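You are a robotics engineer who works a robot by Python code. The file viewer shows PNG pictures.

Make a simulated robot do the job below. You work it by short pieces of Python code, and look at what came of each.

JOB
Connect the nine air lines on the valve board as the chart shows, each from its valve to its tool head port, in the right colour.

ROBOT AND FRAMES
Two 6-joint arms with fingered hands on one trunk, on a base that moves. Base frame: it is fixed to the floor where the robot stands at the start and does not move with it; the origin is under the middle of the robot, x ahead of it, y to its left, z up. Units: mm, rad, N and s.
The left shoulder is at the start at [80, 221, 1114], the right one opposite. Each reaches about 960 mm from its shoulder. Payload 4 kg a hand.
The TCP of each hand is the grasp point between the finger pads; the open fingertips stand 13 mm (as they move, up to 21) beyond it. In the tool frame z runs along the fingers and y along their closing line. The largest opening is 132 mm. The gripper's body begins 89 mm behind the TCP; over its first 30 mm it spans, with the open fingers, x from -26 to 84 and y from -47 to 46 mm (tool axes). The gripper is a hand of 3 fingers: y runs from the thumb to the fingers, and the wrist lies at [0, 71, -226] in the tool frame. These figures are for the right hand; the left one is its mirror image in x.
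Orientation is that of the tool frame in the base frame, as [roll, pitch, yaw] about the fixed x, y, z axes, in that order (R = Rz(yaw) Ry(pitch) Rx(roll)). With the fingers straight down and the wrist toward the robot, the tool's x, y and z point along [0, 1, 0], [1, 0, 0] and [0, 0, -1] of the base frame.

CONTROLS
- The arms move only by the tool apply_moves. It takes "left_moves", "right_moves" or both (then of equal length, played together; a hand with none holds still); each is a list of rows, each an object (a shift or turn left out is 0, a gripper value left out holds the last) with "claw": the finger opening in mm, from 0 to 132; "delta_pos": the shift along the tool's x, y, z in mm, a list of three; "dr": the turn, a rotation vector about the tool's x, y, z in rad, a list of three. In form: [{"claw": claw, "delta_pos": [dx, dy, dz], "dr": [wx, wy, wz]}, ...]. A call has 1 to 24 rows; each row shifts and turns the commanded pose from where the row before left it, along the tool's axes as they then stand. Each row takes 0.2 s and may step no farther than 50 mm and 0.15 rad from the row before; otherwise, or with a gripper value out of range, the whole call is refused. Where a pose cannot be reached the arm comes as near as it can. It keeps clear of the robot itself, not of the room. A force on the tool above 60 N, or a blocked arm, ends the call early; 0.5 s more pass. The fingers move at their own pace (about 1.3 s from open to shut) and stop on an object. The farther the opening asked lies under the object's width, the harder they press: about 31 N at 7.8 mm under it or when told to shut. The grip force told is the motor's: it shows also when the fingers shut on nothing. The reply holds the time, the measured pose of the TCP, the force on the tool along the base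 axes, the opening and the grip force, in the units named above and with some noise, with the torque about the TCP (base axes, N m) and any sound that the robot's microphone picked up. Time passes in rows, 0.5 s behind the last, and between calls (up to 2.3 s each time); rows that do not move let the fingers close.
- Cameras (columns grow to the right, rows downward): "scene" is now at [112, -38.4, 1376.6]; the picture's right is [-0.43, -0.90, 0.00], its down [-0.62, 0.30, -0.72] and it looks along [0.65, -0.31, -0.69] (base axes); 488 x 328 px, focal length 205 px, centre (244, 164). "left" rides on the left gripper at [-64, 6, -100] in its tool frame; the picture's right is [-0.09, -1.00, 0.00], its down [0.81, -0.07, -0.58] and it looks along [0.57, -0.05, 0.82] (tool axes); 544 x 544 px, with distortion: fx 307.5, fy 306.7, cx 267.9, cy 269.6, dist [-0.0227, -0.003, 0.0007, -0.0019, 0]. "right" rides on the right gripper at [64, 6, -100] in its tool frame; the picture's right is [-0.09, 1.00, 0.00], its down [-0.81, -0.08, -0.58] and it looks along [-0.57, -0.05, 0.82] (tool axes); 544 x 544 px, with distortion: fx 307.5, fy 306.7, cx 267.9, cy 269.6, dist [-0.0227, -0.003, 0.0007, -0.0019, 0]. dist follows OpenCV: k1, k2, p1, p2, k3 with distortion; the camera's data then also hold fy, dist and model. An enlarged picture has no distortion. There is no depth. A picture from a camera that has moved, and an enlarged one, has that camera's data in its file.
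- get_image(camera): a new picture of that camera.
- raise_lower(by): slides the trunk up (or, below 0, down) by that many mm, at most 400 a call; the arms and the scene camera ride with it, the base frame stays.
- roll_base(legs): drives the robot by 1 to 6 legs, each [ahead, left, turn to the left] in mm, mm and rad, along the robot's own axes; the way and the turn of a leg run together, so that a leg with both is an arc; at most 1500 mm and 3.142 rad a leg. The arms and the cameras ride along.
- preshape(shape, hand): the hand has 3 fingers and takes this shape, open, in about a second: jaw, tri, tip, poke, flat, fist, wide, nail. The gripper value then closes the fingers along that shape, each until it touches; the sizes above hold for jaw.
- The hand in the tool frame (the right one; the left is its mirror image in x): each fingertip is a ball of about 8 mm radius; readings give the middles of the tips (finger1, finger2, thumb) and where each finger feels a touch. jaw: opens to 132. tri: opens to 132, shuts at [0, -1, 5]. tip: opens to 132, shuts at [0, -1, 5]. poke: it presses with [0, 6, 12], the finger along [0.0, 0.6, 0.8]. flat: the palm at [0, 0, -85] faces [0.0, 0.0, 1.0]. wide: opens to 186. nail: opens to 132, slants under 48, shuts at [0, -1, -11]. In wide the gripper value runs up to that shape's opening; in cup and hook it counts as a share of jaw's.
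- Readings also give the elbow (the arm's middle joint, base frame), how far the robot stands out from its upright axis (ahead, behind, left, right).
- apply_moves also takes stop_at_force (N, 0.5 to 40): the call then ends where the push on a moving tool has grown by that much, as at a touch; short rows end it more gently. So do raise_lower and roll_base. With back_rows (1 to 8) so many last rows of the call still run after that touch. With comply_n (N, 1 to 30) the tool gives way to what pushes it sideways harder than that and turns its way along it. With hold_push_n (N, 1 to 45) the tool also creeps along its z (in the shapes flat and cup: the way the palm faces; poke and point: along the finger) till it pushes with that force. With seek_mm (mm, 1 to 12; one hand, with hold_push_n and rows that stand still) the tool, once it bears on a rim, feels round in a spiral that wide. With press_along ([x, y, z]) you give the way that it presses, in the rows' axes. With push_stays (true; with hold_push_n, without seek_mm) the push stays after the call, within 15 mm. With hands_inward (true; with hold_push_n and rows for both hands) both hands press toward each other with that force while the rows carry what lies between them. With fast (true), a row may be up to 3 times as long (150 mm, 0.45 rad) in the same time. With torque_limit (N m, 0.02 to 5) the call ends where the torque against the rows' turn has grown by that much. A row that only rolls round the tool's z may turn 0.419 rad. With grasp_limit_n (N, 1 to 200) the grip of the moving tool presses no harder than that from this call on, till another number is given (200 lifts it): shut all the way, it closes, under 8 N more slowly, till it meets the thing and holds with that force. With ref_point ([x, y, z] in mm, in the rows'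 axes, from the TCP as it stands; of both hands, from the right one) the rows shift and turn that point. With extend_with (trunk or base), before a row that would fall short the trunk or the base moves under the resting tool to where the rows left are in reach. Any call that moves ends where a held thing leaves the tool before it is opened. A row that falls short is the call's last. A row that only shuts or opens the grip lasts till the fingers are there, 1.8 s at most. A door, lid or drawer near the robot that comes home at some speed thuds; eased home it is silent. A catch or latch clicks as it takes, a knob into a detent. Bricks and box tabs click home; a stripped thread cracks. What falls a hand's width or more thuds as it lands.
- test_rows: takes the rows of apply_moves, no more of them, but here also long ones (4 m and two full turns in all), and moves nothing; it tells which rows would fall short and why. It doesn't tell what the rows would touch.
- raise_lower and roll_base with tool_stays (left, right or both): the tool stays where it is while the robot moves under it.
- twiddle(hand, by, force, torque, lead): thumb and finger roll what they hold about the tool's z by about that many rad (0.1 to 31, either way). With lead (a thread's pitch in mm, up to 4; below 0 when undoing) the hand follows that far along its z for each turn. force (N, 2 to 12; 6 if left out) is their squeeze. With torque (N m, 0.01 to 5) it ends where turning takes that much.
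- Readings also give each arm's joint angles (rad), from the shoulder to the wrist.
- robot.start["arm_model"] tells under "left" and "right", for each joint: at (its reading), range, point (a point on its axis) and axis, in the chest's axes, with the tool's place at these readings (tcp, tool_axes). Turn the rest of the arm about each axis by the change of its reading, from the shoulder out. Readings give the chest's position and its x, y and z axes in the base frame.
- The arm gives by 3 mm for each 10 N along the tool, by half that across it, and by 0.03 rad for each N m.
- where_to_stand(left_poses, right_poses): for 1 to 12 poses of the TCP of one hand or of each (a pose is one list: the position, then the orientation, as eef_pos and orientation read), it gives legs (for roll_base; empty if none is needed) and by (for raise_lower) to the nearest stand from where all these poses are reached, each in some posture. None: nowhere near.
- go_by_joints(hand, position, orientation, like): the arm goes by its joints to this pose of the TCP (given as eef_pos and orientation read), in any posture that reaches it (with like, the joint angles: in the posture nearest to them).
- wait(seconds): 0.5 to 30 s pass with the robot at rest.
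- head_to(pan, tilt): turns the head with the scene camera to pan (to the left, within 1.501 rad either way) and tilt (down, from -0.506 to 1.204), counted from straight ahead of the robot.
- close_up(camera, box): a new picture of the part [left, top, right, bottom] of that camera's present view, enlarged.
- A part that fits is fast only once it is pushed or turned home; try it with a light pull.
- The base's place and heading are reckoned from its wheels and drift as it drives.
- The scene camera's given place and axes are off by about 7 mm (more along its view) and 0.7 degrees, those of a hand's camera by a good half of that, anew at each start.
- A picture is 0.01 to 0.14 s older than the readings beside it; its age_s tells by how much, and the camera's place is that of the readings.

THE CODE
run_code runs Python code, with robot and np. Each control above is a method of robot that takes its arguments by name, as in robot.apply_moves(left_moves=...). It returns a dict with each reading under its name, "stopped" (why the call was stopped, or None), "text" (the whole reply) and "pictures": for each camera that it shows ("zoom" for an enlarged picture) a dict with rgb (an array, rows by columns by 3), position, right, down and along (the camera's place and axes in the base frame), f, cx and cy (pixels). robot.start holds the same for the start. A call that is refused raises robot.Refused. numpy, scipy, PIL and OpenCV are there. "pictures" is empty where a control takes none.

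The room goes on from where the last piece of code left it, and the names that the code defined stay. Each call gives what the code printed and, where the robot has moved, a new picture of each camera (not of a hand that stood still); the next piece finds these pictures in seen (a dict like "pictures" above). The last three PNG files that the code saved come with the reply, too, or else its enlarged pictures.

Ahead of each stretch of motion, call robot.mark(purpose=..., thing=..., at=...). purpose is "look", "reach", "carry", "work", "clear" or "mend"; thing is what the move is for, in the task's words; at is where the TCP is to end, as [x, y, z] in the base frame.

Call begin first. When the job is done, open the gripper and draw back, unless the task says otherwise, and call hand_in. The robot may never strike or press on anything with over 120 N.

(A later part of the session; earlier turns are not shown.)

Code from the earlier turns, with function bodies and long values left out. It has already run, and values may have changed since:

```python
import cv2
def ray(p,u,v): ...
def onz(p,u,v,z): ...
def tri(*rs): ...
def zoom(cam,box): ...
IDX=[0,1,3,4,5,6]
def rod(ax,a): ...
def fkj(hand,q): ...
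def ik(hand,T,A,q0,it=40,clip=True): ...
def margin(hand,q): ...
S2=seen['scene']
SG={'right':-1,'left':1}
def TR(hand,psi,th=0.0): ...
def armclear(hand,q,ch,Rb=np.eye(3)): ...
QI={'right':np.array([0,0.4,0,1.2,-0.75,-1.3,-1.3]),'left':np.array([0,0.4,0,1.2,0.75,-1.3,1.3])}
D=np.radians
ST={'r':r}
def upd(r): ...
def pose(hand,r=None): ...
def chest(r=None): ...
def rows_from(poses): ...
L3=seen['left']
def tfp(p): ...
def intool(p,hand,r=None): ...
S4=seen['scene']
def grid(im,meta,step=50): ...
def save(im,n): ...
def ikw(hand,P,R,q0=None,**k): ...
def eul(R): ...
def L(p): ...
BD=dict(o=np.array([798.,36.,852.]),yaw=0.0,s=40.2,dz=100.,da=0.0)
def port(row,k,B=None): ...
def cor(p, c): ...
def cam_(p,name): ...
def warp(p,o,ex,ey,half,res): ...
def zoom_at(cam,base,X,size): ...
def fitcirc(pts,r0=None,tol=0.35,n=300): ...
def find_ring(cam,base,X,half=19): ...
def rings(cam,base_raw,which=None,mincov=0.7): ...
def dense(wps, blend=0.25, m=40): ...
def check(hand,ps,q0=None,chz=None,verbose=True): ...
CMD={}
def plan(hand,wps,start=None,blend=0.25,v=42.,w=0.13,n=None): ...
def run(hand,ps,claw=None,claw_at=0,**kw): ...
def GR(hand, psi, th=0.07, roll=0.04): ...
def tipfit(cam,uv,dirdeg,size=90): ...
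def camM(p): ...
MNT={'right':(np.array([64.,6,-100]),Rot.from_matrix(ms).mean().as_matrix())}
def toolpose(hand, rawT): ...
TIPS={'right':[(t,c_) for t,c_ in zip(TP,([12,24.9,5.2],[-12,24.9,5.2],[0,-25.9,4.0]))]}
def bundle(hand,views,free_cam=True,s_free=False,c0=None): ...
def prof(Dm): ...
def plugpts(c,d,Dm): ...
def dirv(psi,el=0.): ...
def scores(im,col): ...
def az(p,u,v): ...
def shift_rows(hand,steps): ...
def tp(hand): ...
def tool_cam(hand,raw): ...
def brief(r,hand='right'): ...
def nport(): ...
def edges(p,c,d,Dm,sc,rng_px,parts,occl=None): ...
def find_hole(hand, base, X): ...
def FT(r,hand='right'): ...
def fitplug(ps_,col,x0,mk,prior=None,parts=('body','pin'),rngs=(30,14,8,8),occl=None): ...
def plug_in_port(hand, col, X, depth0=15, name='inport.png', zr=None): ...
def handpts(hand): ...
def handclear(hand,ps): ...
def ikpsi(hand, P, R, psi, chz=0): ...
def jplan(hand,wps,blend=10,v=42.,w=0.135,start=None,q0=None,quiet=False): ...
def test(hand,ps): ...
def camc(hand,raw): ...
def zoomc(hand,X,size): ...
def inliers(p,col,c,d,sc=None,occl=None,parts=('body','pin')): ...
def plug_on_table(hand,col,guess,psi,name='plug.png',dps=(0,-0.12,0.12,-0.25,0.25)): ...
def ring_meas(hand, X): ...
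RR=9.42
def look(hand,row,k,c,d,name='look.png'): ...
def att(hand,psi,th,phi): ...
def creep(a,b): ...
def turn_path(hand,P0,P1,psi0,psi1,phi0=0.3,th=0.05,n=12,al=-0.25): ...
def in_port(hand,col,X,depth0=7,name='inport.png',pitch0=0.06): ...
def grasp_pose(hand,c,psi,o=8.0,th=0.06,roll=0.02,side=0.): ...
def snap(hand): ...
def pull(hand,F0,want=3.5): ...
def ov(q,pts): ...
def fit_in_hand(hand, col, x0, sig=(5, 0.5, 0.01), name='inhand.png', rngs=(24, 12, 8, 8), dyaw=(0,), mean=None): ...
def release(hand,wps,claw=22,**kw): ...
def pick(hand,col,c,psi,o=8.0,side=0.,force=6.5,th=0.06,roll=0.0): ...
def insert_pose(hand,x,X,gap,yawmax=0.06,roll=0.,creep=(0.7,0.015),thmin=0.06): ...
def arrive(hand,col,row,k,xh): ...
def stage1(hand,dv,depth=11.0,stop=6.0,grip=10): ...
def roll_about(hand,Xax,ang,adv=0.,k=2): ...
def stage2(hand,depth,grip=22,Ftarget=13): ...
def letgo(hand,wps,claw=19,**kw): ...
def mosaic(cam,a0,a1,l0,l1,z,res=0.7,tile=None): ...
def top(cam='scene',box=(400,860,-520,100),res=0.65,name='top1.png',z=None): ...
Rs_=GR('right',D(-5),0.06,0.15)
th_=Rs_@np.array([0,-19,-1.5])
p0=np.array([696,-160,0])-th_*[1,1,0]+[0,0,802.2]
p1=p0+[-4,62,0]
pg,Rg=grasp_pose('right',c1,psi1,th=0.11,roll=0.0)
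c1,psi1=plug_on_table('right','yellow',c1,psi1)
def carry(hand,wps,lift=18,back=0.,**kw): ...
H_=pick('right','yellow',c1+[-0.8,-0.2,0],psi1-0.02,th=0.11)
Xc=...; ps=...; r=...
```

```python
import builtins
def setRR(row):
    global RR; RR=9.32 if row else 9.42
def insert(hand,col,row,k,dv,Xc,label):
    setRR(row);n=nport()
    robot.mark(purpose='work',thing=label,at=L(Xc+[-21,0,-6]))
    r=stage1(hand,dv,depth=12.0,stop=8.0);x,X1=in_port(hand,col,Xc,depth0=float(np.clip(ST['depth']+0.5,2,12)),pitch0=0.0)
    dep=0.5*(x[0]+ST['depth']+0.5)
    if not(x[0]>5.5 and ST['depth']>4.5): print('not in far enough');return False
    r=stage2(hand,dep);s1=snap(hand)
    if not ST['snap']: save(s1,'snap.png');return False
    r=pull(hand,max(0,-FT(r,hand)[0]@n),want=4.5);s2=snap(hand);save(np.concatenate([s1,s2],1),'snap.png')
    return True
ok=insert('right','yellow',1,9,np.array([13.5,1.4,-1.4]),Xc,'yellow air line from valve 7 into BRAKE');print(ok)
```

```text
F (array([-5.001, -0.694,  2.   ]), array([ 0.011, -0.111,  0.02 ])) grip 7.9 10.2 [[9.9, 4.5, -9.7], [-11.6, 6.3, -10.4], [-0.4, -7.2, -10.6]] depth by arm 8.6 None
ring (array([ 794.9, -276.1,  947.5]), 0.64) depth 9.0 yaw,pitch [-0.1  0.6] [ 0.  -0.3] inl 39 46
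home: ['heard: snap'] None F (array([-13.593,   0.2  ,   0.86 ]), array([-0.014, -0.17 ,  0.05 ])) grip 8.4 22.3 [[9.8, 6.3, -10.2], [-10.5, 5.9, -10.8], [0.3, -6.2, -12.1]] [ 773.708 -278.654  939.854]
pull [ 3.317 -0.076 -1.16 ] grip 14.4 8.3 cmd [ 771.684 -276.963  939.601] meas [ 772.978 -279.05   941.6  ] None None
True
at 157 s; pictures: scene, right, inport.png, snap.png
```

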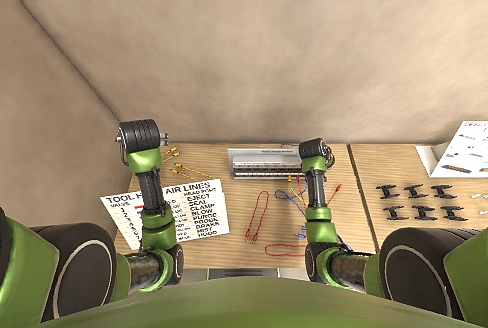

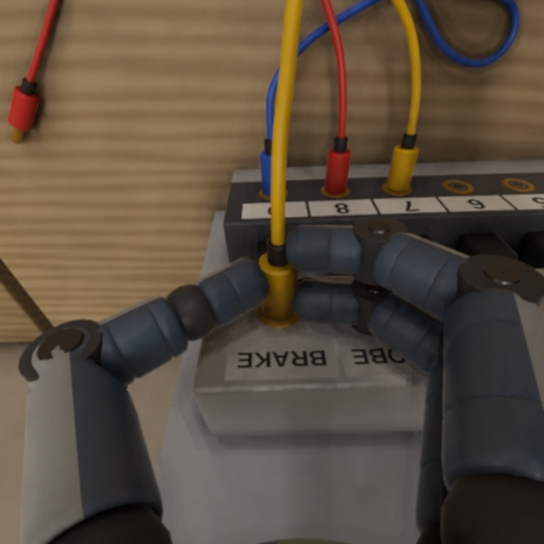

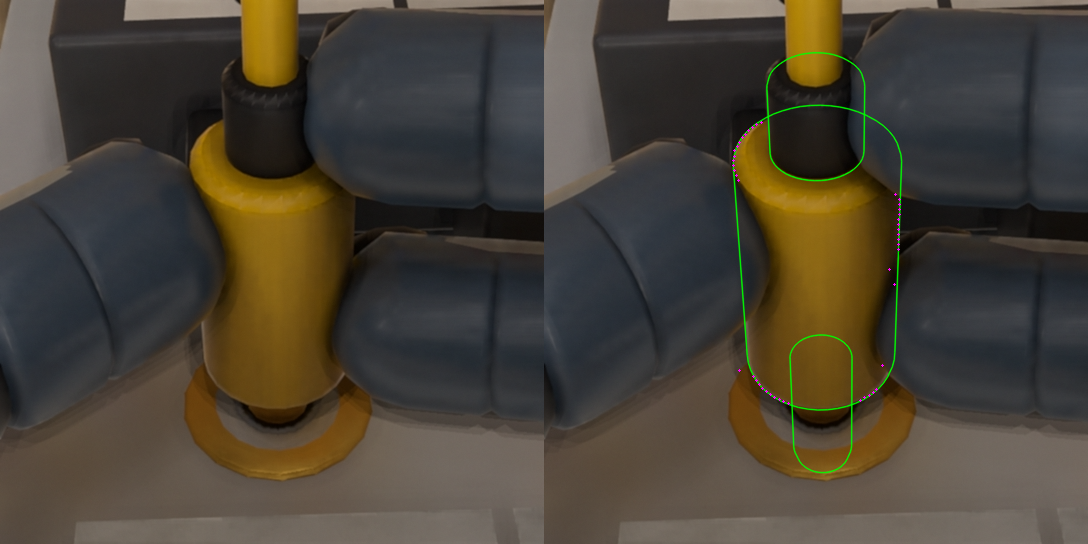

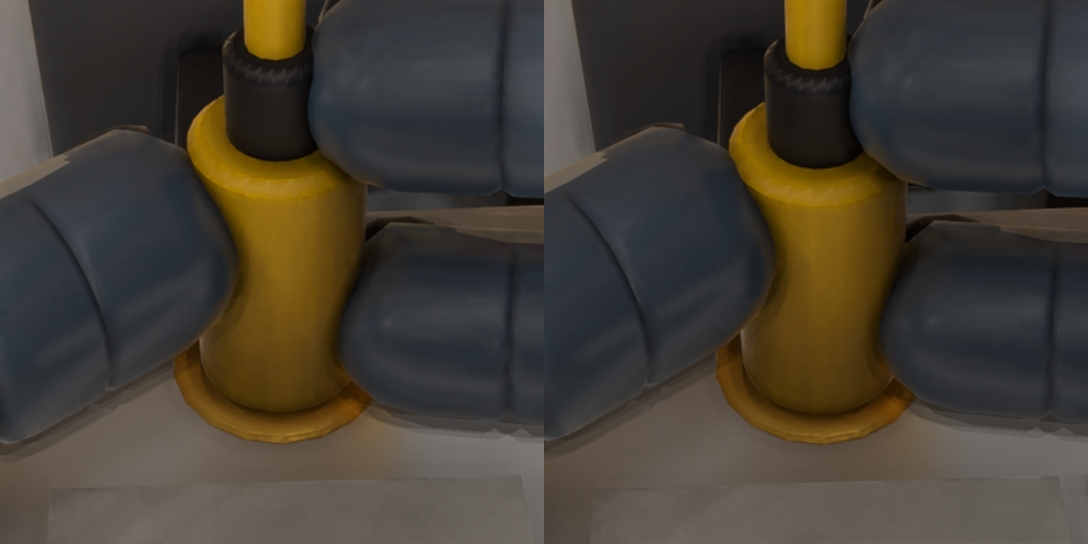

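```python
Sx=robot.get_image(camera='scene')['pictures']['scene'];Lx=robot.get_image(camera='left')['pictures']['left']
def darkline(p,pts,half=10):
    g=cv2.GaussianBlur(p['rgb'].astype(float).sum(2),(0,0),1.5);out=[]
    for u,v in pts:
        row=g[int(v),int(u)-half:int(u)+half+1];out.append((int(u)-half+row.argmin(),v))
    return out
rs=[]
for nm,p,pts in(('S2',S2,[(12,40),(35,75),(58,110),(80,142)]),('S4',S4,[(30,15),(55,45),(80,75),(100,98)]),('L3',L3,[(280,290),(277,380),(274,460),(272,530)]),('Lx',Lx,[(474,130),(490,175),(510,225),(528,270)])):
    q=tfp(p);dl=darkline(p,pts);ds=[ray(q,*u)[1][:2] for u in dl];ds=[d/np.linalg.norm(d) for d in ds]
    print(nm,dl,q['position'],[round(float(np.degrees(np.arctan2(d[1],d[0]))),2) for d in ds]);d=np.mean(ds,0)
    rs.append((np.r_[q['position'][:2],0],np.r_[d/np.linalg.norm(d),0]))
print(tri(*rs))
print('table back edge',[onz(tfp(Lx),*u,798) for u in((100,102),(450,109))])
zoom('left',[380,60,544,224]);zoom('left',[0,0,130,130]);zoom('scene',[305,125,385,179]);
```

```text
S2 [(np.int64(13), 40), (np.int64(37), 75), (np.int64(61), 110), (np.int64(82), 142)] [ 118.644   -6.294 1676.8  ] [34.76, 34.74, 34.7, 34.84]
S4 [(np.int64(31), 15), (np.int64(56), 45), (np.int64(81), 75), (np.int64(100), 98)] [ 380.966   18.488 1757.3  ] [43.13, 43.09, 43.05, 43.04]
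L3 [(np.int64(279), 290), (np.int64(276), 380), (np.int64(274), 460), (np.int64(271), 530)] [ 295.665  409.569 1219.3  ] [16.7, 16.8, 16.99, 16.97]
Lx [(np.int64(475), 130), (np.int64(490), 175), (np.int64(506), 225), (np.int64(519), 270)] [ 674.172  332.127 1218.2  ] [41.51, 41.59, 41.63, 41.54]
(array([1025.51 ,  629.628,    0.   ]), [5.4, 6.2, 1.1, 10.5])
table back edge [array([1004.555,   47.445,  798.   ]), array([995.66 , 588.275, 798.   ])]
at 157 s; pictures: 485_zoom.png, 486_zoom.png, 487_zoom.png
```

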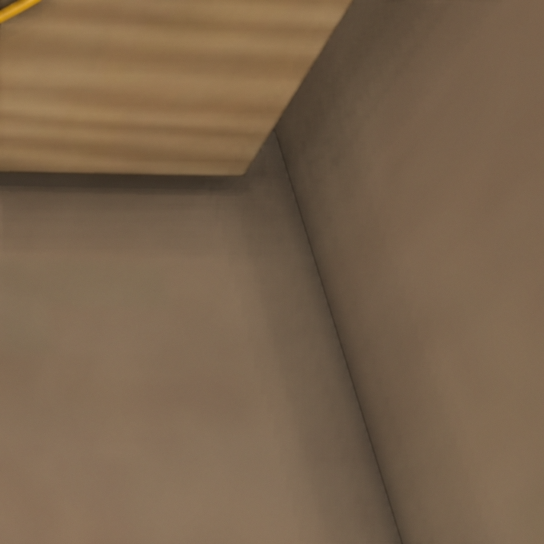

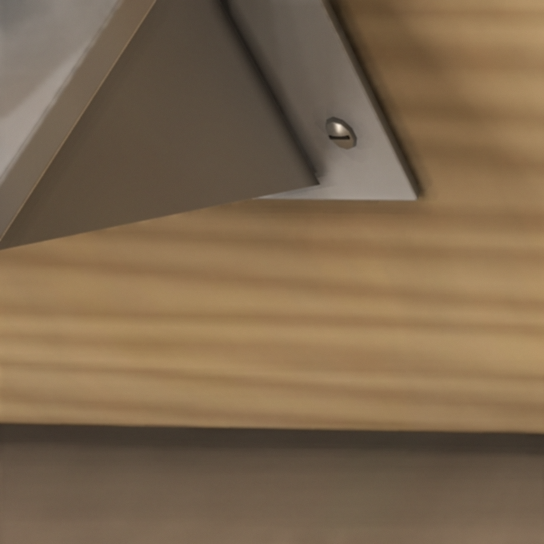

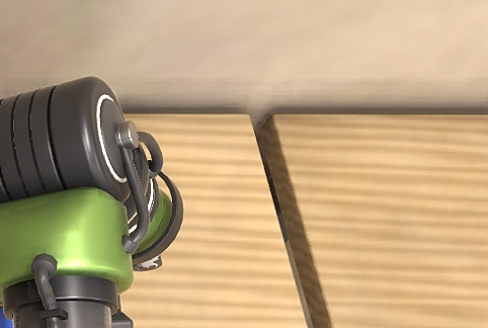

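```python
def feas(hand,c,psi,dz=0,da=0,dl=0,th=0.06,front=False,nm=''):
    pg,Rg=grasp_pose(hand,np.array([c[0],c[1],804.]),psi,th=th) if not front else grasp_pose(hand,np.array([c[0],c[1],804.]),psi,o=-4,th=0.0)
    ch,Rb=chest();ch=ch+[da,dl,dz];T=Rb.T@(pg-ch)
    q,e=ik(hand,T,Rb.T@TR(hand,0,0.1),QI[hand],clip=False)
    for p in np.linspace(0,psi,max(2,int(abs(psi)/0.3)+2))[1:]:
        q,e=ik(hand,T,Rb.T@TR(hand,p,0.1),q,it=20,clip=False)
        if q[3]<0.3: q[3]=0.6;q[1]-=0.3
    q,e=ik(hand,T,Rb.T@Rg,q,clip=False);cl=armclear(hand,q,ch,Rb);el=fkj(hand,q)[3][3]
    print(nm,hand,(da,dl,dz),q[IDX].round(2),'err',round(e,3),'marg',round(margin(hand,q),2),{k:round(float(v)) for k,v in cl.items() if v<40},'elbow',el.round())
    return q
for st in((0,0,0),(-60,0,0),(60,0,-40)):
    kw=dict(da=st[0],dl=st[1],dz=st[2])
    feas('right',(480,-290),D(-92),nm='RB1',**kw);feas('right',(444,-290),D(-92),nm='RB2',**kw)
    feas('right',(523,-228),D(77),nm='BA2',**kw);feas('right',(523,-228),D(-283),nm='BA2',**kw);feas('left',(553,-250),D(70),nm='BA1',**kw)
    feas('right',(950,-400),D(-272),front=True,nm='BD2',**kw);feas('left',(550,-5),D(150),nm='RA1',**kw)
    feas('left',(935,375),D(-60),nm='YB2',**kw);feas('left',(875,357),D(70),nm='YC',**kw);print()
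```

```text
RB1 right (0, 0, 0) [ 0.36 -0.42  1.69 -0.26 -1.9  -0.3 ] err 0.0 marg 0.11 {} elbow [ -32. -180. -358.]
RB2 right (0, 0, 0) [ 0.43 -0.5   1.74 -0.3  -1.85 -0.37] err 0.0 marg 0.16 {} elbow [ -54. -159. -347.]
BA2 right (0, 0, 0) [ 0.33 -0.66  1.8   0.24 -0.48 -3.39] err 0.0 marg -0.39 {} elbow [-110. -156. -320.]
BA2 right (0, 0, 0) [ 0.33 -0.66  1.8   0.24 -0.48  2.89] err 0.0 marg 0.11 {} elbow [-110. -156. -320.]
BA1 left (0, 0, 0) [-1.14  0.58  0.6   0.4  -1.7   0.75] err 0.152 marg 0.3 {} elbow [ 178.    5. -292.]
BD2 right (0, 0, 0) [ 0.35  0.65  0.4   0.29 -0.43  2.64] err 0.137 marg 0.36 {'board': 1} elbow [ 320. -310. -274.]
RA1 left (0, 0, 0) [-0.69 -0.13  1.46  0.7  -1.33  1.58] err 0.0 marg 0.68 {'chart': 40} elbow [  69.  228. -376.]
YB2 left (0, 0, 0) [ 0.23  0.62  0.4  -0.38 -0.37 -2.52] err 0.0 marg 0.36 {'chart': 25} elbow [ 321.  278. -282.]
YC left (0, 0, 0) [ 0.13  0.57  0.6  -0.32 -1.75 -0.42] err 0.122 marg 0.26 {'chart': 25} elbow [ 311.  251. -294.]

RB1 right (-60, 0, 0) [ 0.27 -0.28  1.59 -0.21 -1.96 -0.23] err 0.0 marg 0.05 {} elbow [  15. -203. -371.]
RB2 right (-60, 0, 0) [ 0.32 -0.36  1.65 -0.24 -1.93 -0.27] err 0.0 marg 0.08 {} elbow [ -14. -190. -364.]
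BA2 right (-60, 0, 0) [ 0.2  -0.52  1.75  0.06 -0.55 -3.14] err 0.0 marg -0.13 {} elbow [ -73. -189. -344.]
BA2 right (-60, 0, 0) [ 0.2  -0.52  1.75  0.06 -0.55  3.15] err 0.0 marg -0.14 {} elbow [ -73. -189. -344.]
BA1 left (-60, 0, 0) [-1.05  0.6   0.6   0.35 -1.75  0.68] err 0.221 marg 0.25 {} elbow [ 200.    9. -287.]
BD2 right (-60, 0, 0) [ 0.32  0.7   0.4   0.15 -0.45  2.8 ] err 0.272 marg 0.2 {'board': -4} elbow [ 335. -306. -262.]
RA1 left (-60, 0, 0) [-0.58 -0.    1.33  0.69 -1.39  1.5 ] err 0.0 marg 0.62 {'chart': 40} elbow [ 110.  200. -375.]
YB2 left (-60, 0, 0) [ 0.21  0.57  0.6  -0.12 -0.5  -2.78] err 0.159 marg 0.23 {'chart': 18} elbow [ 309.  269. -294.]
YC left (-60, 0, 0) [ 0.12  0.62  0.6  -0.3  -1.79 -0.42] err 0.27 marg 0.21 {} elbow [ 325.  250. -283.]

RB1 right (60, 0, -40) [ 0.5  -0.59  1.91 -0.35 -1.9  -0.46] err 0.0 marg 0.11 {} elbow [ -78. -135. -332.]
RB2 right (60, 0, -40) [-2.48 -1.15  1.94  1.09 -0.47  1.62] err 0.0 marg -0.62 {} elbow [ 338. -421. -185.]
BA2 right (60, 0, -40) [ 0.78 -0.83  1.98  0.64 -0.67 -4.08] err 0.0 marg -1.08 {} elbow [-100.  -43. -280.]
BA2 right (60, 0, -40) [ 0.78 -0.83  1.98  0.64 -0.67  2.2 ] err 0.0 marg 0.32 {} elbow [-100.  -43. -280.]
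BA1 left (60, 0, -40) [-1.23  0.75  0.29  0.47 -1.56  0.77] err 0.018 marg 0.26 {} elbow [ 172.  -47. -247.]
BD2 right (60, 0, -40) [ 0.39  0.39  0.93  0.35 -0.7   2.59] err 0.0 marg 0.41 {'wall': 37, 'board': -20} elbow [ 243. -289. -332.]
RA1 left (60, 0, -40) [-0.83 -0.28  1.71  0.68 -1.32  1.76] err 0.0 marg 0.69 {'chart': 40} elbow [  34.  270. -371.]
YB2 left (60, 0, -40) [ 0.26  0.26  1.12 -0.18 -0.71 -2.77] err 0.0 marg 0.23 {'chart': -38} elbow [ 208.  255. -352.]
YC left (60, 0, -40) [ 0.14  0.45  0.83 -0.36 -1.86 -0.47] err 0.0 marg 0.15 {'wall': 34, 'chart': -13} elbow [ 275.  249. -320.]
at 157 s; pictures: none, as the robot has not moved
```

```python
def qat(hand,P,R,psi,off):
    ch,Rb=chest();ch=ch+off;T=Rb.T@(np.array(P,float)-ch)
    q,e=ik(hand,T,Rb.T@TR(hand,0,0.1),QI[hand],it=15,clip=False)
    for p in np.linspace(0,psi,max(2,int(abs(psi)/0.45)+2))[1:]:
        if q[3]<0.3: q[3]=0.6;q[1]-=0.3
        q,e=ik(hand,T,Rb.T@TR(hand,p,0.1),q,it=8,clip=False)
    if q[3]<0.3: q[3]=0.6;q[1]-=0.3
    q,e=ik(hand,T,Rb.T@R,q,it=25,clip=False);return q,e,ch,Rb
def gp(hand,c,psi,**k): return (*grasp_pose(hand,np.array([c[0],c[1],804.]),psi,**k),psi)
def ip(hand,row,k,roll=0.): return (port(row,k)+[-20,0,-7],rod(nport(),roll)@TR(hand,0.05*(-SG[hand]),0.08),0.)
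T_={'RB1':('right',)+gp('right',(480,-290),D(-92)),'RB2':('right',)+gp('right',(444,-290),D(-92)),'BA2':('right',)+gp('right',(523,-228),D(74)),'v6':('right',)+ip('right',0,6),'v2':('right',)+ip('right',0,2,0.1),'t8':('right',)+ip('right',1,8),'t5':('right',)+ip('right',1,5,0.1),'RA1':('left',)+gp('left',(550,-5),D(150)),'v1':('left',)+ip('left',0,1)}
for off in([-60,0,0],[-100,0,0],[-100,-40,0],[-60,-60,0],[-100,-40,-30],[-120,0,-30],[-80,-30,20]):
    s=''
    for nm,(hand,P,R,psi) in T_.items():
        q,e,ch,Rb=qat(hand,P,R,psi,np.array(off));el=fkj(hand,q)[3][3]
        s+=f" {nm}:{margin(hand,q):.2f}"+('!' if e>1e-3 else '')+(f"({el[0]:.0f},{el[1]:.0f})" if el[0]<10 else '')
    print(off,s)
```

```text
[-60, 0, 0]  RB1:0.05 RB2:0.08(-14,-190) BA2:0.00(-74,-193) v6:0.52 v2:0.46 t8:0.38 t5:0.26 RA1:0.62 v1:0.43
[-100, 0, 0]  RB1:0.03 RB2:0.04 BA2:0.06(-42,-203) v6:0.58 v2:0.55 t8:0.42 t5:0.31 RA1:0.59 v1:0.34
[-100, -40, 0]  RB1:0.01 RB2:0.02(9,-213) BA2:0.41(-44,-229) v6:0.55 v2:0.19! t8:0.37 t5:0.28 RA1:0.53 v1:0.54
[-60, -60, 0]  RB1:0.02(4,-218) RB2:0.05(-29,-216) BA2:0.63(-72,-253) v6:0.46 v2:0.50 t8:0.30 t5:0.21 RA1:0.52 v1:0.44
[-100, -40, -30]  RB1:-0.08 RB2:-0.06(-0,-212) BA2:0.37(-55,-229) v6:0.46 v2:0.49 t8:0.30 t5:0.21 RA1:0.45 v1:0.43
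[-120, 0, -30]  RB1:-0.07 RB2:-0.05 BA2:0.07(-35,-206) v6:0.53 v2:0.52 t8:0.37 t5:0.27 RA1:0.51 v1:0.46
[-80, -30, 20]  RB1:0.08 RB2:0.10(1,-208) BA2:0.36(-54,-222) v6:0.58 v2:0.31 t8:0.41 t5:0.31 RA1:0.61 v1:0.56
at 157 s; pictures: none, as the robot has not moved
```

```python
import inspect
print({k:[(np.round(t[0]['uv']),round(t[0]['r']),t[1]) for t in v] for k,v in TIPS.items()})
print(MNT)
p=robot.get_image(camera='scene')['pictures']['scene']
save(cv2.resize(p['rgb'],None,fx=2,fy=2,interpolation=cv2.INTER_CUBIC),'scene.png')
save(robot.get_image(camera='left')['pictures']['left']['rgb'],'left.png')
save(robot.get_image(camera='right')['pictures']['right']['rgb'],'right.png')
```

```text
{'right': [(array([270., 278.]), 125, [12, 24.9, 5.2]), (array([269., 275.]), 111, [-12, 24.9, 5.2]), (array([263., 286.]), 139, [0, -25.9, 4.0])]}
{'right': (array([  64.,    6., -100.]), array([[-0.092, -0.815, -0.572],
       [ 0.996, -0.076, -0.053],
       [-0.   , -0.575,  0.818]])), 'left': (array([ -64.,    6., -100.]), array([[-0.093,  0.815,  0.573],
       [-0.996, -0.076, -0.053],
       [ 0.   , -0.575,  0.818]]))}
at 157 s; pictures: scene.png, left.png, right.png
```

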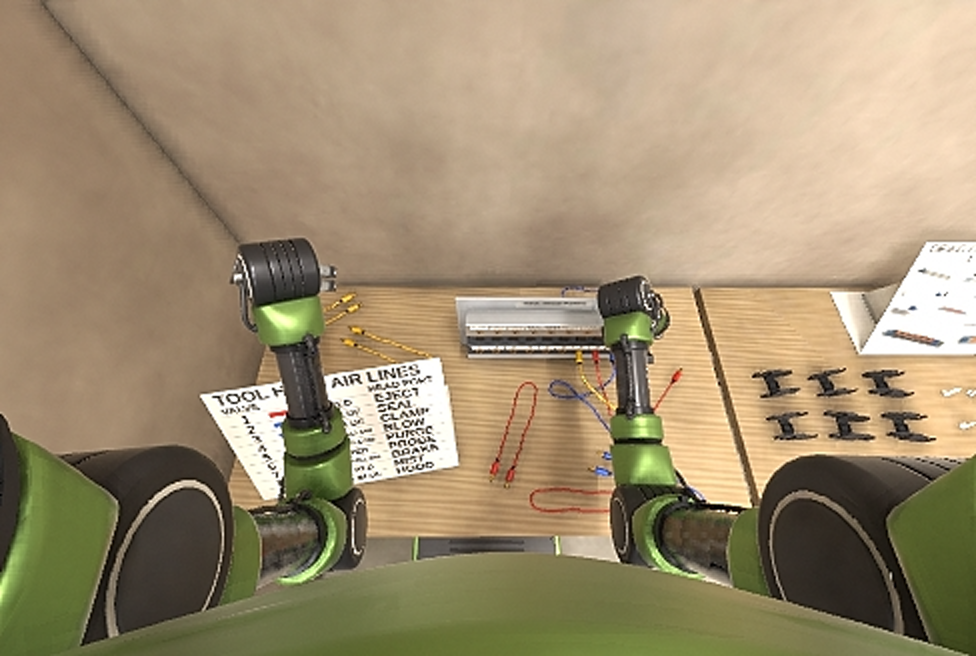

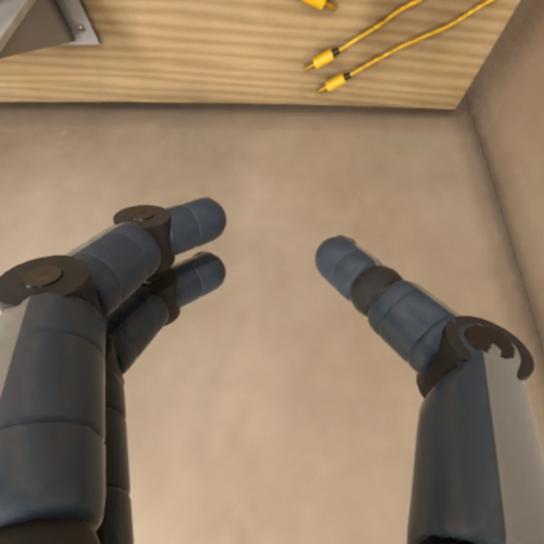

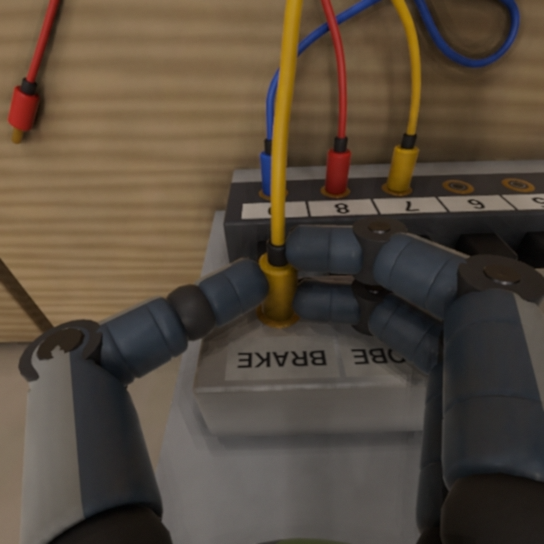

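```python
def rep(hand,P,R,psi,off):
    q,e,ch,Rb=qat(hand,P,R,psi,np.array(off,float));cl=armclear(hand,q,ch,Rb);el=fkj(hand,q)[3][3]
    return q,e,cl,el
tasks=[('RB1','right',gp('right',(480,-290),D(-92))),('RB2','right',gp('right',(444,-290),D(-92))),('BA2','right',gp('right',(523,-228),D(74))),('BA1','right',gp('right',(553,-250),D(70))),
('v6','right',ip('right',0,6)),('v2','right',ip('right',0,2)),('t8','right',ip('right',1,8)),('t7','right',ip('right',1,7)),('RA1','left',gp('left',(550,-5),D(-210))),('RA1ccw','left',gp('left',(550,-5),D(150))),('v1','left',ip('left',0,1)),('v1r','right',ip('right',0,1))]
for off in [(-80,-30,20),(-80,-30,0),(-100,-30,0),(-100,0,0)]:
    print(off)
    for nm,h,(P,R,psi) in tasks:
        q,e,cl,el=rep(h,P,R,psi,off)
        print('  ',nm,q[IDX].round(2),'err',round(e,3),'m',round(margin(h,q),2),{k:round(float(v)) for k,v in cl.items() if v<40},'elb',el.round())
print(chest())
```

```text
(-80, -30, 20)
   RB1 [ 0.15 -0.22  1.48 -0.12 -1.93 -0.09] err 0.0 m 0.08 {} elb [  33. -214. -374.]
   RB2 [ 0.17 -0.31  1.55 -0.14 -1.91 -0.11] err 0.0 m 0.1 {} elb [   1. -208. -368.]
   BA2 [-0.01 -0.46  1.65 -0.27 -0.54 -2.64] err 0.0 m 0.36 {} elb [ -54. -222. -353.]
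   BA1 [ 0.07 -0.39  1.61 -0.24 -0.56 -2.68] err 0.0 m 0.32 {} elb [ -27. -213. -361.]
   v6 [-0.3   0.39  0.87 -0.7  -1.43 -1.13] err 0.0 m 0.58 {'board': -8} elb [ 248. -169. -332.]
   v2 [-0.57  0.75  0.24 -0.63 -1.37 -0.76] err 0.081 m 0.2 {'board': 1, 'chart': 14} elb [ 317.  -67. -247.]
   t8 [-0.13  0.25  1.37 -0.7  -1.6  -1.49] err 0.0 m 0.41 {'board': 38} elb [ 207. -204. -353.]
   t7 [-0.22  0.27  1.34 -0.7  -1.65 -1.42] err 0.0 m 0.36 {'board': 38} elb [ 212. -192. -351.]
   RA1 [-0.48  0.03  1.23  0.69 -1.4  -4.91] err 0.0 m -1.9 {'chart': 40} elb [ 121.  199. -373.]
   RA1ccw [-0.48  0.03  1.23  0.69 -1.4   1.38] err 0.0 m 0.61 {'chart': 40} elb [ 121.  199. -373.]
   v1 [-0.47  0.55  0.6  -0.67 -1.44 -0.93] err 0.0 m 0.56 {'board': -6} elb [ 282.  117. -299.]
   v1r [-0.63  0.9  -0.04 -0.61 -1.3  -0.66] err 0.105 m -0.07 {'board': 16, 'chart': -8} elb [ 334.  -33. -202.]
(-80, -30, 0)
   RB1 [ 0.15 -0.24  1.56 -0.13 -1.99 -0.1 ] err 0.0 m 0.02 {} elb [  26. -213. -373.]
   RB2 [ 0.17 -0.33  1.63 -0.14 -1.97 -0.12] err 0.0 m 0.04 {} elb [  -7. -206. -367.]
   BA2 [-0.01 -0.48  1.73 -0.25 -0.59 -2.67] err 0.0 m 0.34 {} elb [ -62. -223. -350.]
   BA1 [ 0.07 -0.41  1.68 -0.22 -0.62 -2.71] err 0.0 m 0.3 {} elb [ -35. -212. -359.]
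   v6 [-0.3   0.36  0.98 -0.7  -1.49 -1.18] err 0.0 m 0.52 {'board': -8} elb [ 238. -172. -338.]
   v2 [-0.57  0.72  0.35 -0.63 -1.44 -0.81] err 0.0 m 0.31 {'board': -6, 'chart': 15} elb [ 310.  -71. -256.]
   t8 [-0.13  0.25  1.43 -0.7  -1.65 -1.52] err 0.0 m 0.36 {'board': 38} elb [ 207. -204. -354.]
   t7 [-0.22  0.27  1.4  -0.71 -1.69 -1.46] err 0.0 m 0.31 {'board': 38} elb [ 211. -192. -351.]
   RA1 [-0.48  0.    1.32  0.68 -1.45 -4.86] err 0.0 m -1.86 {'chart': 40} elb [ 114.  203. -375.]
   RA1ccw [-0.48  0.    1.32  0.68 -1.45  1.42] err 0.0 m 0.55 {'chart': 40} elb [ 114.  203. -375.]
   v1 [-0.47  0.49  0.76 -0.66 -1.53 -1.  ] err 0.0 m 0.48 {'board': -6} elb [ 267.  125. -311.]
   v1r [-0.63  0.9   0.   -0.61 -1.33 -0.68] err 0.066 m -0.03 {'board': 7, 'chart': -8} elb [ 335.  -33. -202.]
(-100, -30, 0)
   RB1 [ 0.14 -0.19  1.52 -0.12 -2.   -0.09] err 0.0 m 0.01 {} elb [  44. -216. -375.]
   RB2 [ 0.16 -0.28  1.59 -0.13 -1.98 -0.11] err 0.0 m 0.03 {} elb [  11. -210. -370.]
   BA2 [-0.01 -0.43  1.7  -0.24 -0.61 -2.68] err 0.0 m 0.32 {} elb [ -45. -222. -356.]
   BA1 [ 0.07 -0.36  1.65 -0.22 -0.63 -2.7 ] err 0.0 m 0.3 {} elb [ -18. -214. -364.]
   v6 [-0.28  0.43  0.86 -0.7  -1.45 -1.16] err 0.0 m 0.56 {'board': -8} elb [ 262. -167. -325.]
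   v2 [-0.56  0.79  0.23 -0.64 -1.39 -0.8 ] err 0.082 m 0.2 {'board': 2, 'chart': 13} elb [ 327.  -66. -237.]
   t8 [-0.13  0.31  1.35 -0.7  -1.63 -1.51] err 0.0 m 0.38 {'board': 38} elb [ 226. -202. -346.]
   t7 [-0.21  0.32  1.32 -0.7  -1.67 -1.45] err 0.0 m 0.34 {'board': 38} elb [ 231. -189. -343.]
   RA1 [-0.46  0.05  1.26  0.68 -1.46 -4.89] err 0.0 m -1.88 {'chart': 40} elb [ 131.  195. -372.]
   RA1ccw [-0.46  0.05  1.26  0.68 -1.46  1.4 ] err 0.0 m 0.55 {'chart': 40} elb [ 131.  195. -372.]
   v1 [-0.46  0.59  0.59 -0.67 -1.46 -0.97] err 0.0 m 0.55 {'board': -6} elb [ 294.  115. -290.]
   v1r [-0.61  0.94 -0.05 -0.61 -1.31 -0.68] err 0.104 m -0.09 {'board': 18, 'chart': -9} elb [ 345.  -33. -188.]
(-100, 0, 0)
   RB1 [ 0.24 -0.18  1.51 -0.19 -1.98 -0.2 ] err 0.0 m 0.03 {} elb [  50. -214. -376.]
   RB2 [ 0.27 -0.27  1.58 -0.21 -1.96 -0.23] err 0.0 m 0.04 {} elb [  18. -204. -371.]
   BA2 [ 0.14 -0.43  1.7  -0.07 -0.59 -2.94] err 0.0 m 0.06 {} elb [ -42. -203. -357.]
   BA1 [ 0.2  -0.35  1.64 -0.08 -0.62 -2.92] err 0.0 m 0.08 {} elb [ -12. -202. -365.]
   v6 [-0.23  0.4   0.91 -0.71 -1.43 -1.21] err 0.0 m 0.58 {'board': -8} elb [ 255. -180. -330.]
   v2 [-0.51  0.75  0.28 -0.66 -1.38 -0.83] err 0.0 m 0.25 {'board': -6, 'chart': 15} elb [ 326.  -82. -247.]
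   t8 [-0.07  0.3   1.36 -0.7  -1.59 -1.56] err 0.0 m 0.42 {'board': 38} elb [ 224. -211. -347.]
   t7 [-0.15  0.31  1.35 -0.7  -1.64 -1.5 ] err 0.0 m 0.37 {'board': 38} elb [ 227. -199. -345.]
   RA1 [-0.53  0.09  1.21  0.69 -1.41 -4.84] err 0.0 m -1.84 {'chart': 40} elb [ 142.  184. -369.]
   RA1ccw [-0.53  0.09  1.21  0.69 -1.41  1.44] err 0.0 m 0.59 {'chart': 40} elb [ 142.  184. -369.]
   v1 [-0.5   0.71  0.38 -0.66 -1.41 -0.87] err 0.0 m 0.34 {'board': -6} elb [ 317.   90. -260.]
   v1r [-0.57  0.93 -0.06 -0.64 -1.28 -0.7 ] err 0.059 m -0.09 {'board': 9, 'chart': -9} elb [ 351.  -46. -192.]
(array([ 283.55 ,   18.134, 1520.2  ]), array([[ 1.   , -0.002,  0.002],
       [ 0.002,  1.   , -0.   ],
       [-0.002,  0.   ,  1.   ]]))
at 157 s; pictures: none, as the robot has not moved
```

```python
QI['left']=QI['right'].copy()
Pw=np.array([660,-268,1000.]);Rw=TR('right',D(-25),0.08)
ps=letgo('right',[(Pw,Rw)],v=36)
if test('right',ps):
    robot.mark(purpose='clear',thing='yellow line in BRAKE port',at=L(Pw))
    r=run('right',ps,claw=19);brief(r)
    if not r['stopped']:
        robot.mark(purpose='reach',thing='red line for valve 6',at=L([480,-282,835]))
        r=upd(robot.roll_base(legs=[[-80,-30,0]]));print(r['stopped'])
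        r=upd(robot.raise_lower(by=20));print(r['stopped'])
        CMD['right']=pose('right');print(chest(),pose('right')[0])
```

```text
rows 6 margin -0.06 err 0.1 arm {'wall': 213, 'board': 46, 'chart': 289, 'table': 251} hand {'table': 147, 'wall': 225, 'chart': 313, 'board': 6} end q [-0.02 -0.16  2.08 -0.76 -2.07 -1.41]
right hand would fall short: row 9 (row 9: joint 5 at its end (1 is at the shoulder); short by 12.0 mm and 0.052 rad; the last pose is in reach with the trunk moved by 50.0 mm; with extend_with the robot looks for a place from which the rows are in reach)
at 157 s; pictures: scene
```

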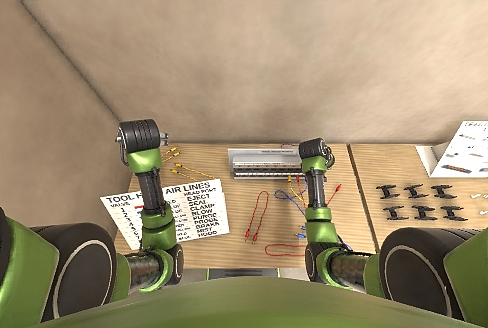

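```python
Pw=np.array([735,-275,990.]);Rw=TR('right',D(-8),0.14)
ps=letgo('right',[(Pw,Rw)],v=30)
if test('right',ps):
    robot.mark(purpose='clear',thing='yellow line in BRAKE port',at=L(Pw))
    r=run('right',ps,claw=19);brief(r)
    if not r['stopped']:
        robot.mark(purpose='reach',thing='red line for valve 6',at=L([480,-282,835]))
        r=upd(robot.roll_base(legs=[[-80,-30,0]]));print(r['stopped'])
        r=upd(robot.raise_lower(by=20));print(r['stopped'])
        CMD['right']=pose('right');print(chest(),pose('right')[0])
```

```text
rows 4 margin 0.21 err 0.1 arm {'wall': 213, 'board': 46, 'chart': 289, 'table': 251} hand {'table': 145, 'wall': 223, 'chart': 323, 'board': 4} end q [-0.   -0.06  1.95 -0.73 -1.79 -1.58]
every row is in reach
clock: 158.8
right_wrist_force: [0.5, -0.7, -0.3]
right_ft_torque: [0.02, 0.0, 0.02]
right_grip_width: 19.6
right_gripper_force: 0.1
right_fingertips: [[11.6, 17.5, -10.6], [-12.2, 17.3, -11.2], [0.2, -19.1, -12.3]]
right_joint angles: [0.0, -0.065, 0.0, 1.955, -0.735, -1.794, -1.581]
None
None
(array([ 199.844,  -11.798, 1539.8  ]), array([[ 1.   , -0.002,  0.001],
       [ 0.002,  1.   ,  0.   ],
       [-0.001,  0.   ,  1.   ]])) [ 654.331 -306.753 1011.6  ]
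at 162 s; pictures: scene, right, left
```

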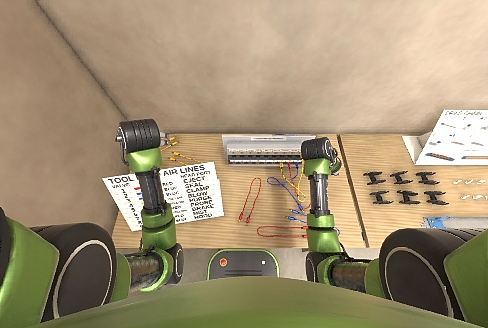

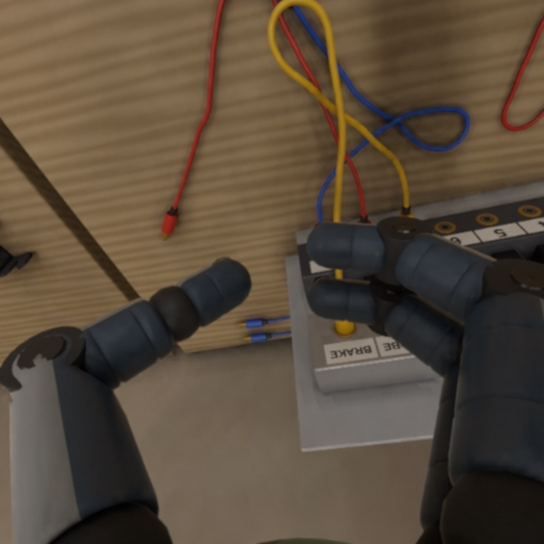

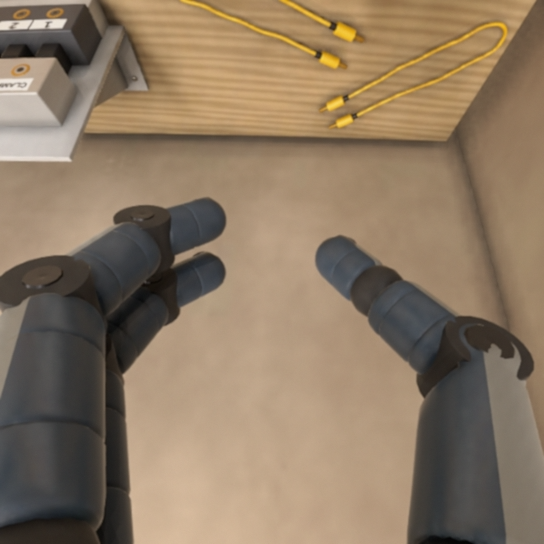

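```python
raw=robot.get_image(camera='right')['pictures']['right']
ov_=rings('right',raw,mincov=0.6)
for k,o in ov_.items(): print(k,(o['X']-port(*k)).round(1),round(o['r'],2),round(o['cov'],2))
rawl=robot.get_image(camera='left')['pictures']['left']
ovl=rings('left',rawl,mincov=0.5)
for k,o in ovl.items(): print('L',k,(o['X']-port(*k)).round(1),round(o['r'],2),round(o['cov'],2))
top('scene',(380,860,-520,120),0.7,'top1.png')
top('right',(500,860,-520,0),0.55,'top2.png')
```

```text
(0, 4) [0.  0.7 0.6] 9.49 1.0
(0, 5) [0.  0.6 0.5] 9.49 1.0
(0, 6) [0.  0.6 0.4] 9.48 1.0
(1, 9) [0.  0.2 0.4] 9.29 0.75
L (0, 1) [ 0.  -9.2 -9. ] 9.74 1.0
L (0, 2) [  0.  -10.9  -8.8] 9.79 0.83
L (1, 1) [ 0.  -8.2 -4.5] 9.55 1.0
at 162 s; pictures: top1.png, top2.png
```

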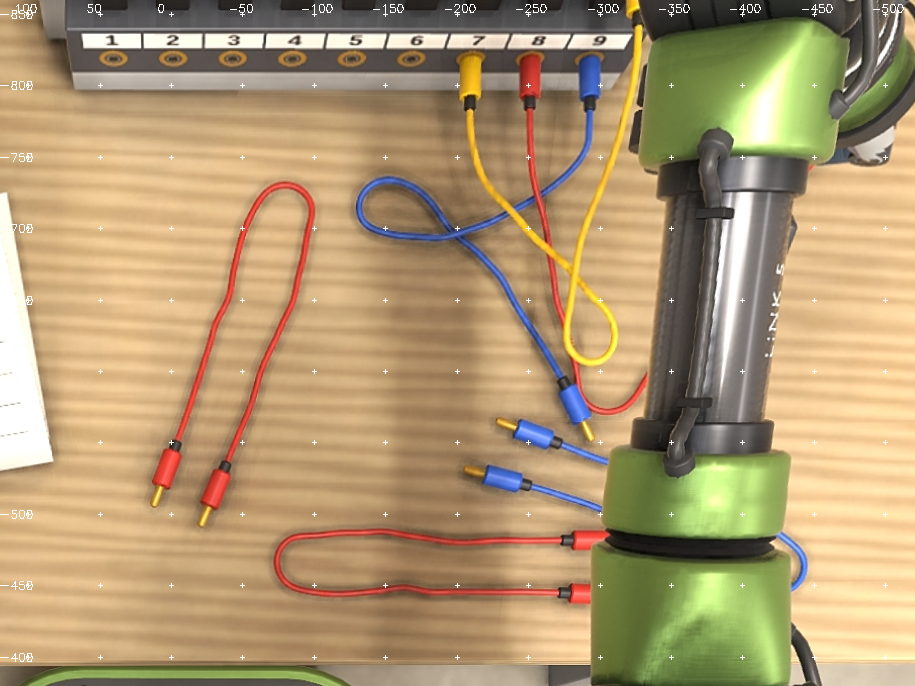

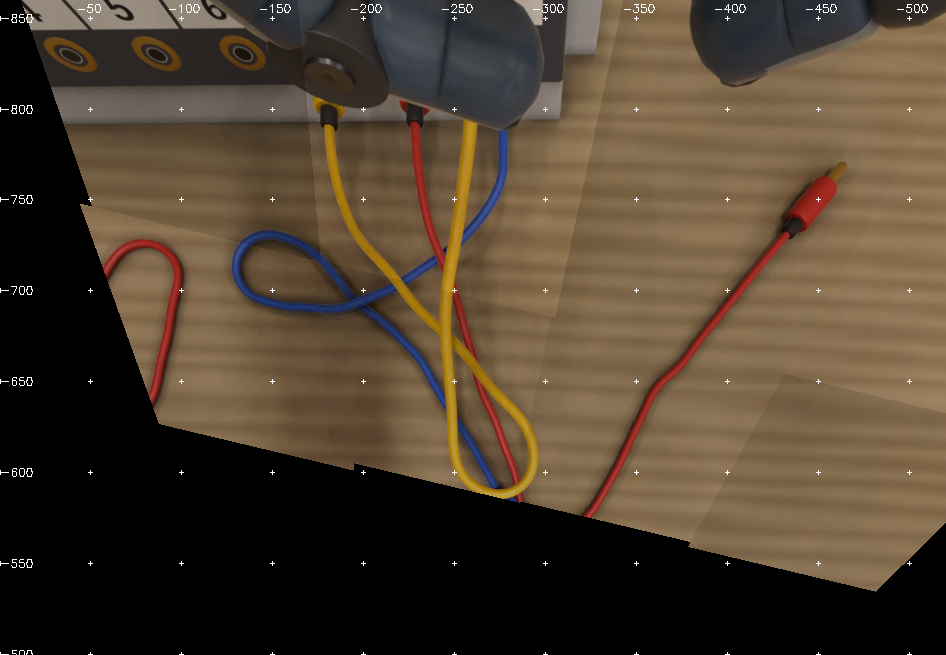

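```python
BD['o']=BD['o']+[0,0.6,0.4]
hand='right';c0=np.array([481,-290,804.]);psi0=D(-91)
pg,Rg=grasp_pose(hand,c0,psi0,side=-1.3)
ps=jplan(hand,[(pg+[22,-4,105],att(hand,D(-75),0.06,0.15),D(-75)),(pg+[0,0,34],Rg,psi0)],v=42,blend=14)
for p_,R_ in ps: print(p_.round(),end=' ')
print()
if test(hand,ps):
    robot.mark(purpose='reach',thing='red line for valve 6',at=L(pg))
    r=run(hand,ps,claw=22);brief(r)
    c1,psi1=plug_on_table(hand,'red',c0,psi0)
```

```text
rows 13 margin -0.04 err 0.1 arm {'wall': 330, 'board': 171, 'chart': 341, 'table': 152} hand {'table': 21, 'wall': 337, 'chart': 295, 'board': 120} end q [ 0.14 -0.24  1.61 -0.14 -2.03 -0.12]
[ 654. -307. 1012.] [ 648. -306. 1007.] [ 635. -304.  998.] [ 619. -302.  986.] [ 603. -300.  975.] [ 587. -298.  963.] [ 570. -295.  951.] [ 554. -293.  939.] [ 537. -291.  927.] [ 520. -289.  913.] [ 505. -286.  895.] [ 494. -284.  868.] [ 487. -283.  844.] [ 483. -282.  832.] 
right hand would fall short: row 9, 10 (row 9: joint 5 at its end (1 is at the shoulder); short by 10.0 mm and 0.07 rad; no clear posture reaches the last pose from here; it does with the base 100.0 mm ahead and 0.0 to the left; it does with the tool turned by [0.122, -0.227, 0.017] rad about the base axes; with extend_with the robot looks for a place from which the rows are in reach)
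at 162 s; pictures: scene
```

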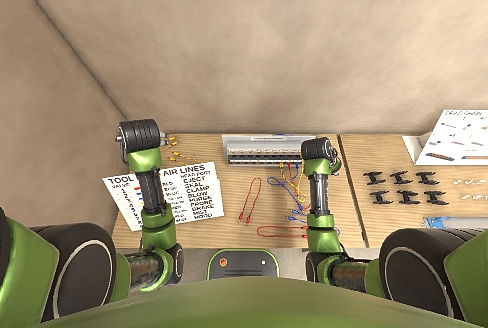

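```python
Rh=att(hand,psi0,0.06,0.12)
ps=jplan(hand,[(pg+[28,-4,100],att(hand,D(-72),0.06,0.27),D(-72)),(pg+[0,0,34],Rh,psi0)],v=42,blend=14)
pg2,Rg2=grasp_pose(hand,c0,psi0,side=-1.3,roll=0.04)
ps2=plan(hand,[(pg2+[0,0,17],Rg2),(pg2,Rg2)],start=ps[-1],v=14)
if test(hand,ps+ps2[1:]):
    robot.mark(purpose='reach',thing='red line for valve 6',at=L(pg))
    r=run(hand,ps,claw=22);brief(r)
    c1,psi1=plug_on_table(hand,'red',c0,psi0)
```

```text
rows 13 margin 0.07 err 0.1 arm {'wall': 330, 'board': 171, 'chart': 341, 'table': 143} hand {'table': 19, 'wall': 337, 'chart': 297, 'board': 121} end q [ 0.15 -0.31  1.67 -0.13 -1.93 -0.12]
every row is in reach
clock: 164.8
right_wrist_force: [-0.4, -0.3, 0.0]
right_ft_torque: [0.03, -0.02, 0.02]
right_grip_width: 21.7
right_gripper_force: 0.1
right_fingertips: [[12.0, 18.9, -10.9], [-11.9, 19.2, -10.9], [-0.6, -20.1, -11.9]]
right_joint angles: [0.155, -0.312, 0.0, 1.681, -0.127, -1.936, -0.124]
plug [ 477.495 -296.047] -90.4 inl 91 of 110 0.84
at 165 s; pictures: scene, right, plug.png
```

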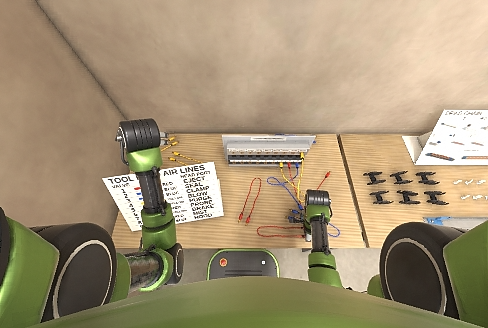

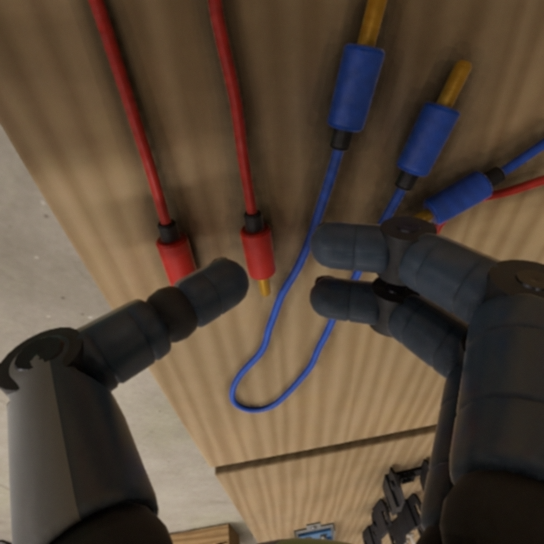

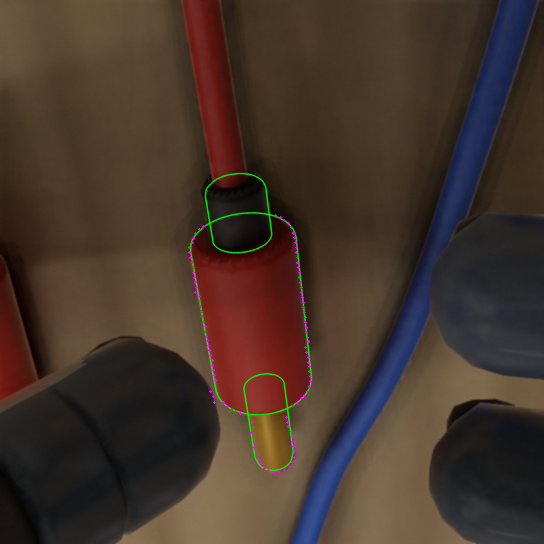

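```python
M,m=mosaic('right',420,600,-350,-200,802,res=0.2)
im=grid(M,m,step=20).copy()
def drawtips(im,m,P,R,op=22,col=(0,255,0)):
    a1,l1,res=m
    y=op/2+8
    for t in([12,y,-11],[-12,y,-11],[0,-y-1,-12]):
        X=P+R@np.array(t,float);cv2.circle(im,(int((l1-X[1])/res),int((a1-X[0])/res)),int(8/res),col,1)
im=np.array(im)
pg2,Rg2=grasp_pose(hand,c1,psi1,side=-1.3,roll=0.04);drawtips(im,m,pg2,Rg2)
save(im,'top1.png')
```

```text
at 165 s; pictures: top1.png
```

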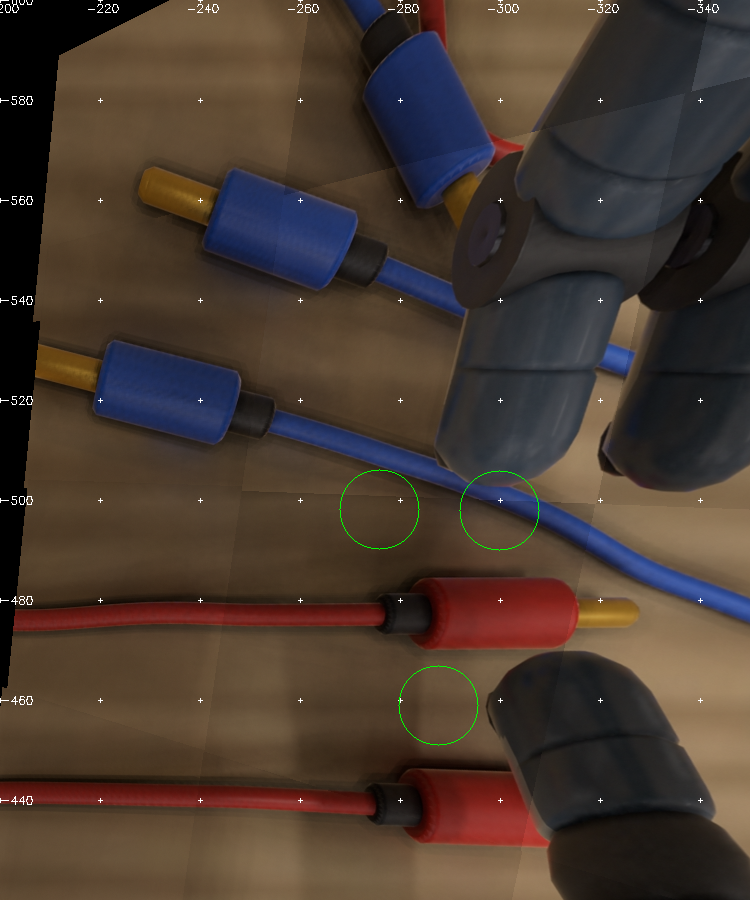

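```python
src=inspect.getsource(pick).replace("th=0.06,roll=0.0):","th=0.06,roll=0.0,claw=None):").replace("r=run(hand,ps)\n","r=run(hand,ps,claw=claw)\n")
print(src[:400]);exec(src)
H_=pick(hand,'red',c1,psi1,side=-0.4,th=0.06,roll=0.035,claw=19)
```

```text
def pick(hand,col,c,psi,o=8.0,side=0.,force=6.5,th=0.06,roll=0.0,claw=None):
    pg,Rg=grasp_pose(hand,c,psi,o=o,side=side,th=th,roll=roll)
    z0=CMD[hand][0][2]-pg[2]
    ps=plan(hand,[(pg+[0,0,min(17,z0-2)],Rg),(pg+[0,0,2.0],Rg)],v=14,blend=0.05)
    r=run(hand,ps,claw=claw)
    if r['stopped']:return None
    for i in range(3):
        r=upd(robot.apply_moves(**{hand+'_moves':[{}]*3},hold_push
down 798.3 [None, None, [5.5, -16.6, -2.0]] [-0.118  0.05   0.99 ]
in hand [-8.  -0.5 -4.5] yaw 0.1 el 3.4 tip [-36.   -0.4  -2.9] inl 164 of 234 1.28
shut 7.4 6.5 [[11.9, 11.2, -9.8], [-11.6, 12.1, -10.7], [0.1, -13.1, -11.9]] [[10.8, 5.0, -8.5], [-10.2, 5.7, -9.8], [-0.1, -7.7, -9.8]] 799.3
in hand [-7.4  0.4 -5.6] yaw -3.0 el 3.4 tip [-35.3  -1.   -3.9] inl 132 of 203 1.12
at 168 s; pictures: scene, right, inhand0.png, inhand.png
```

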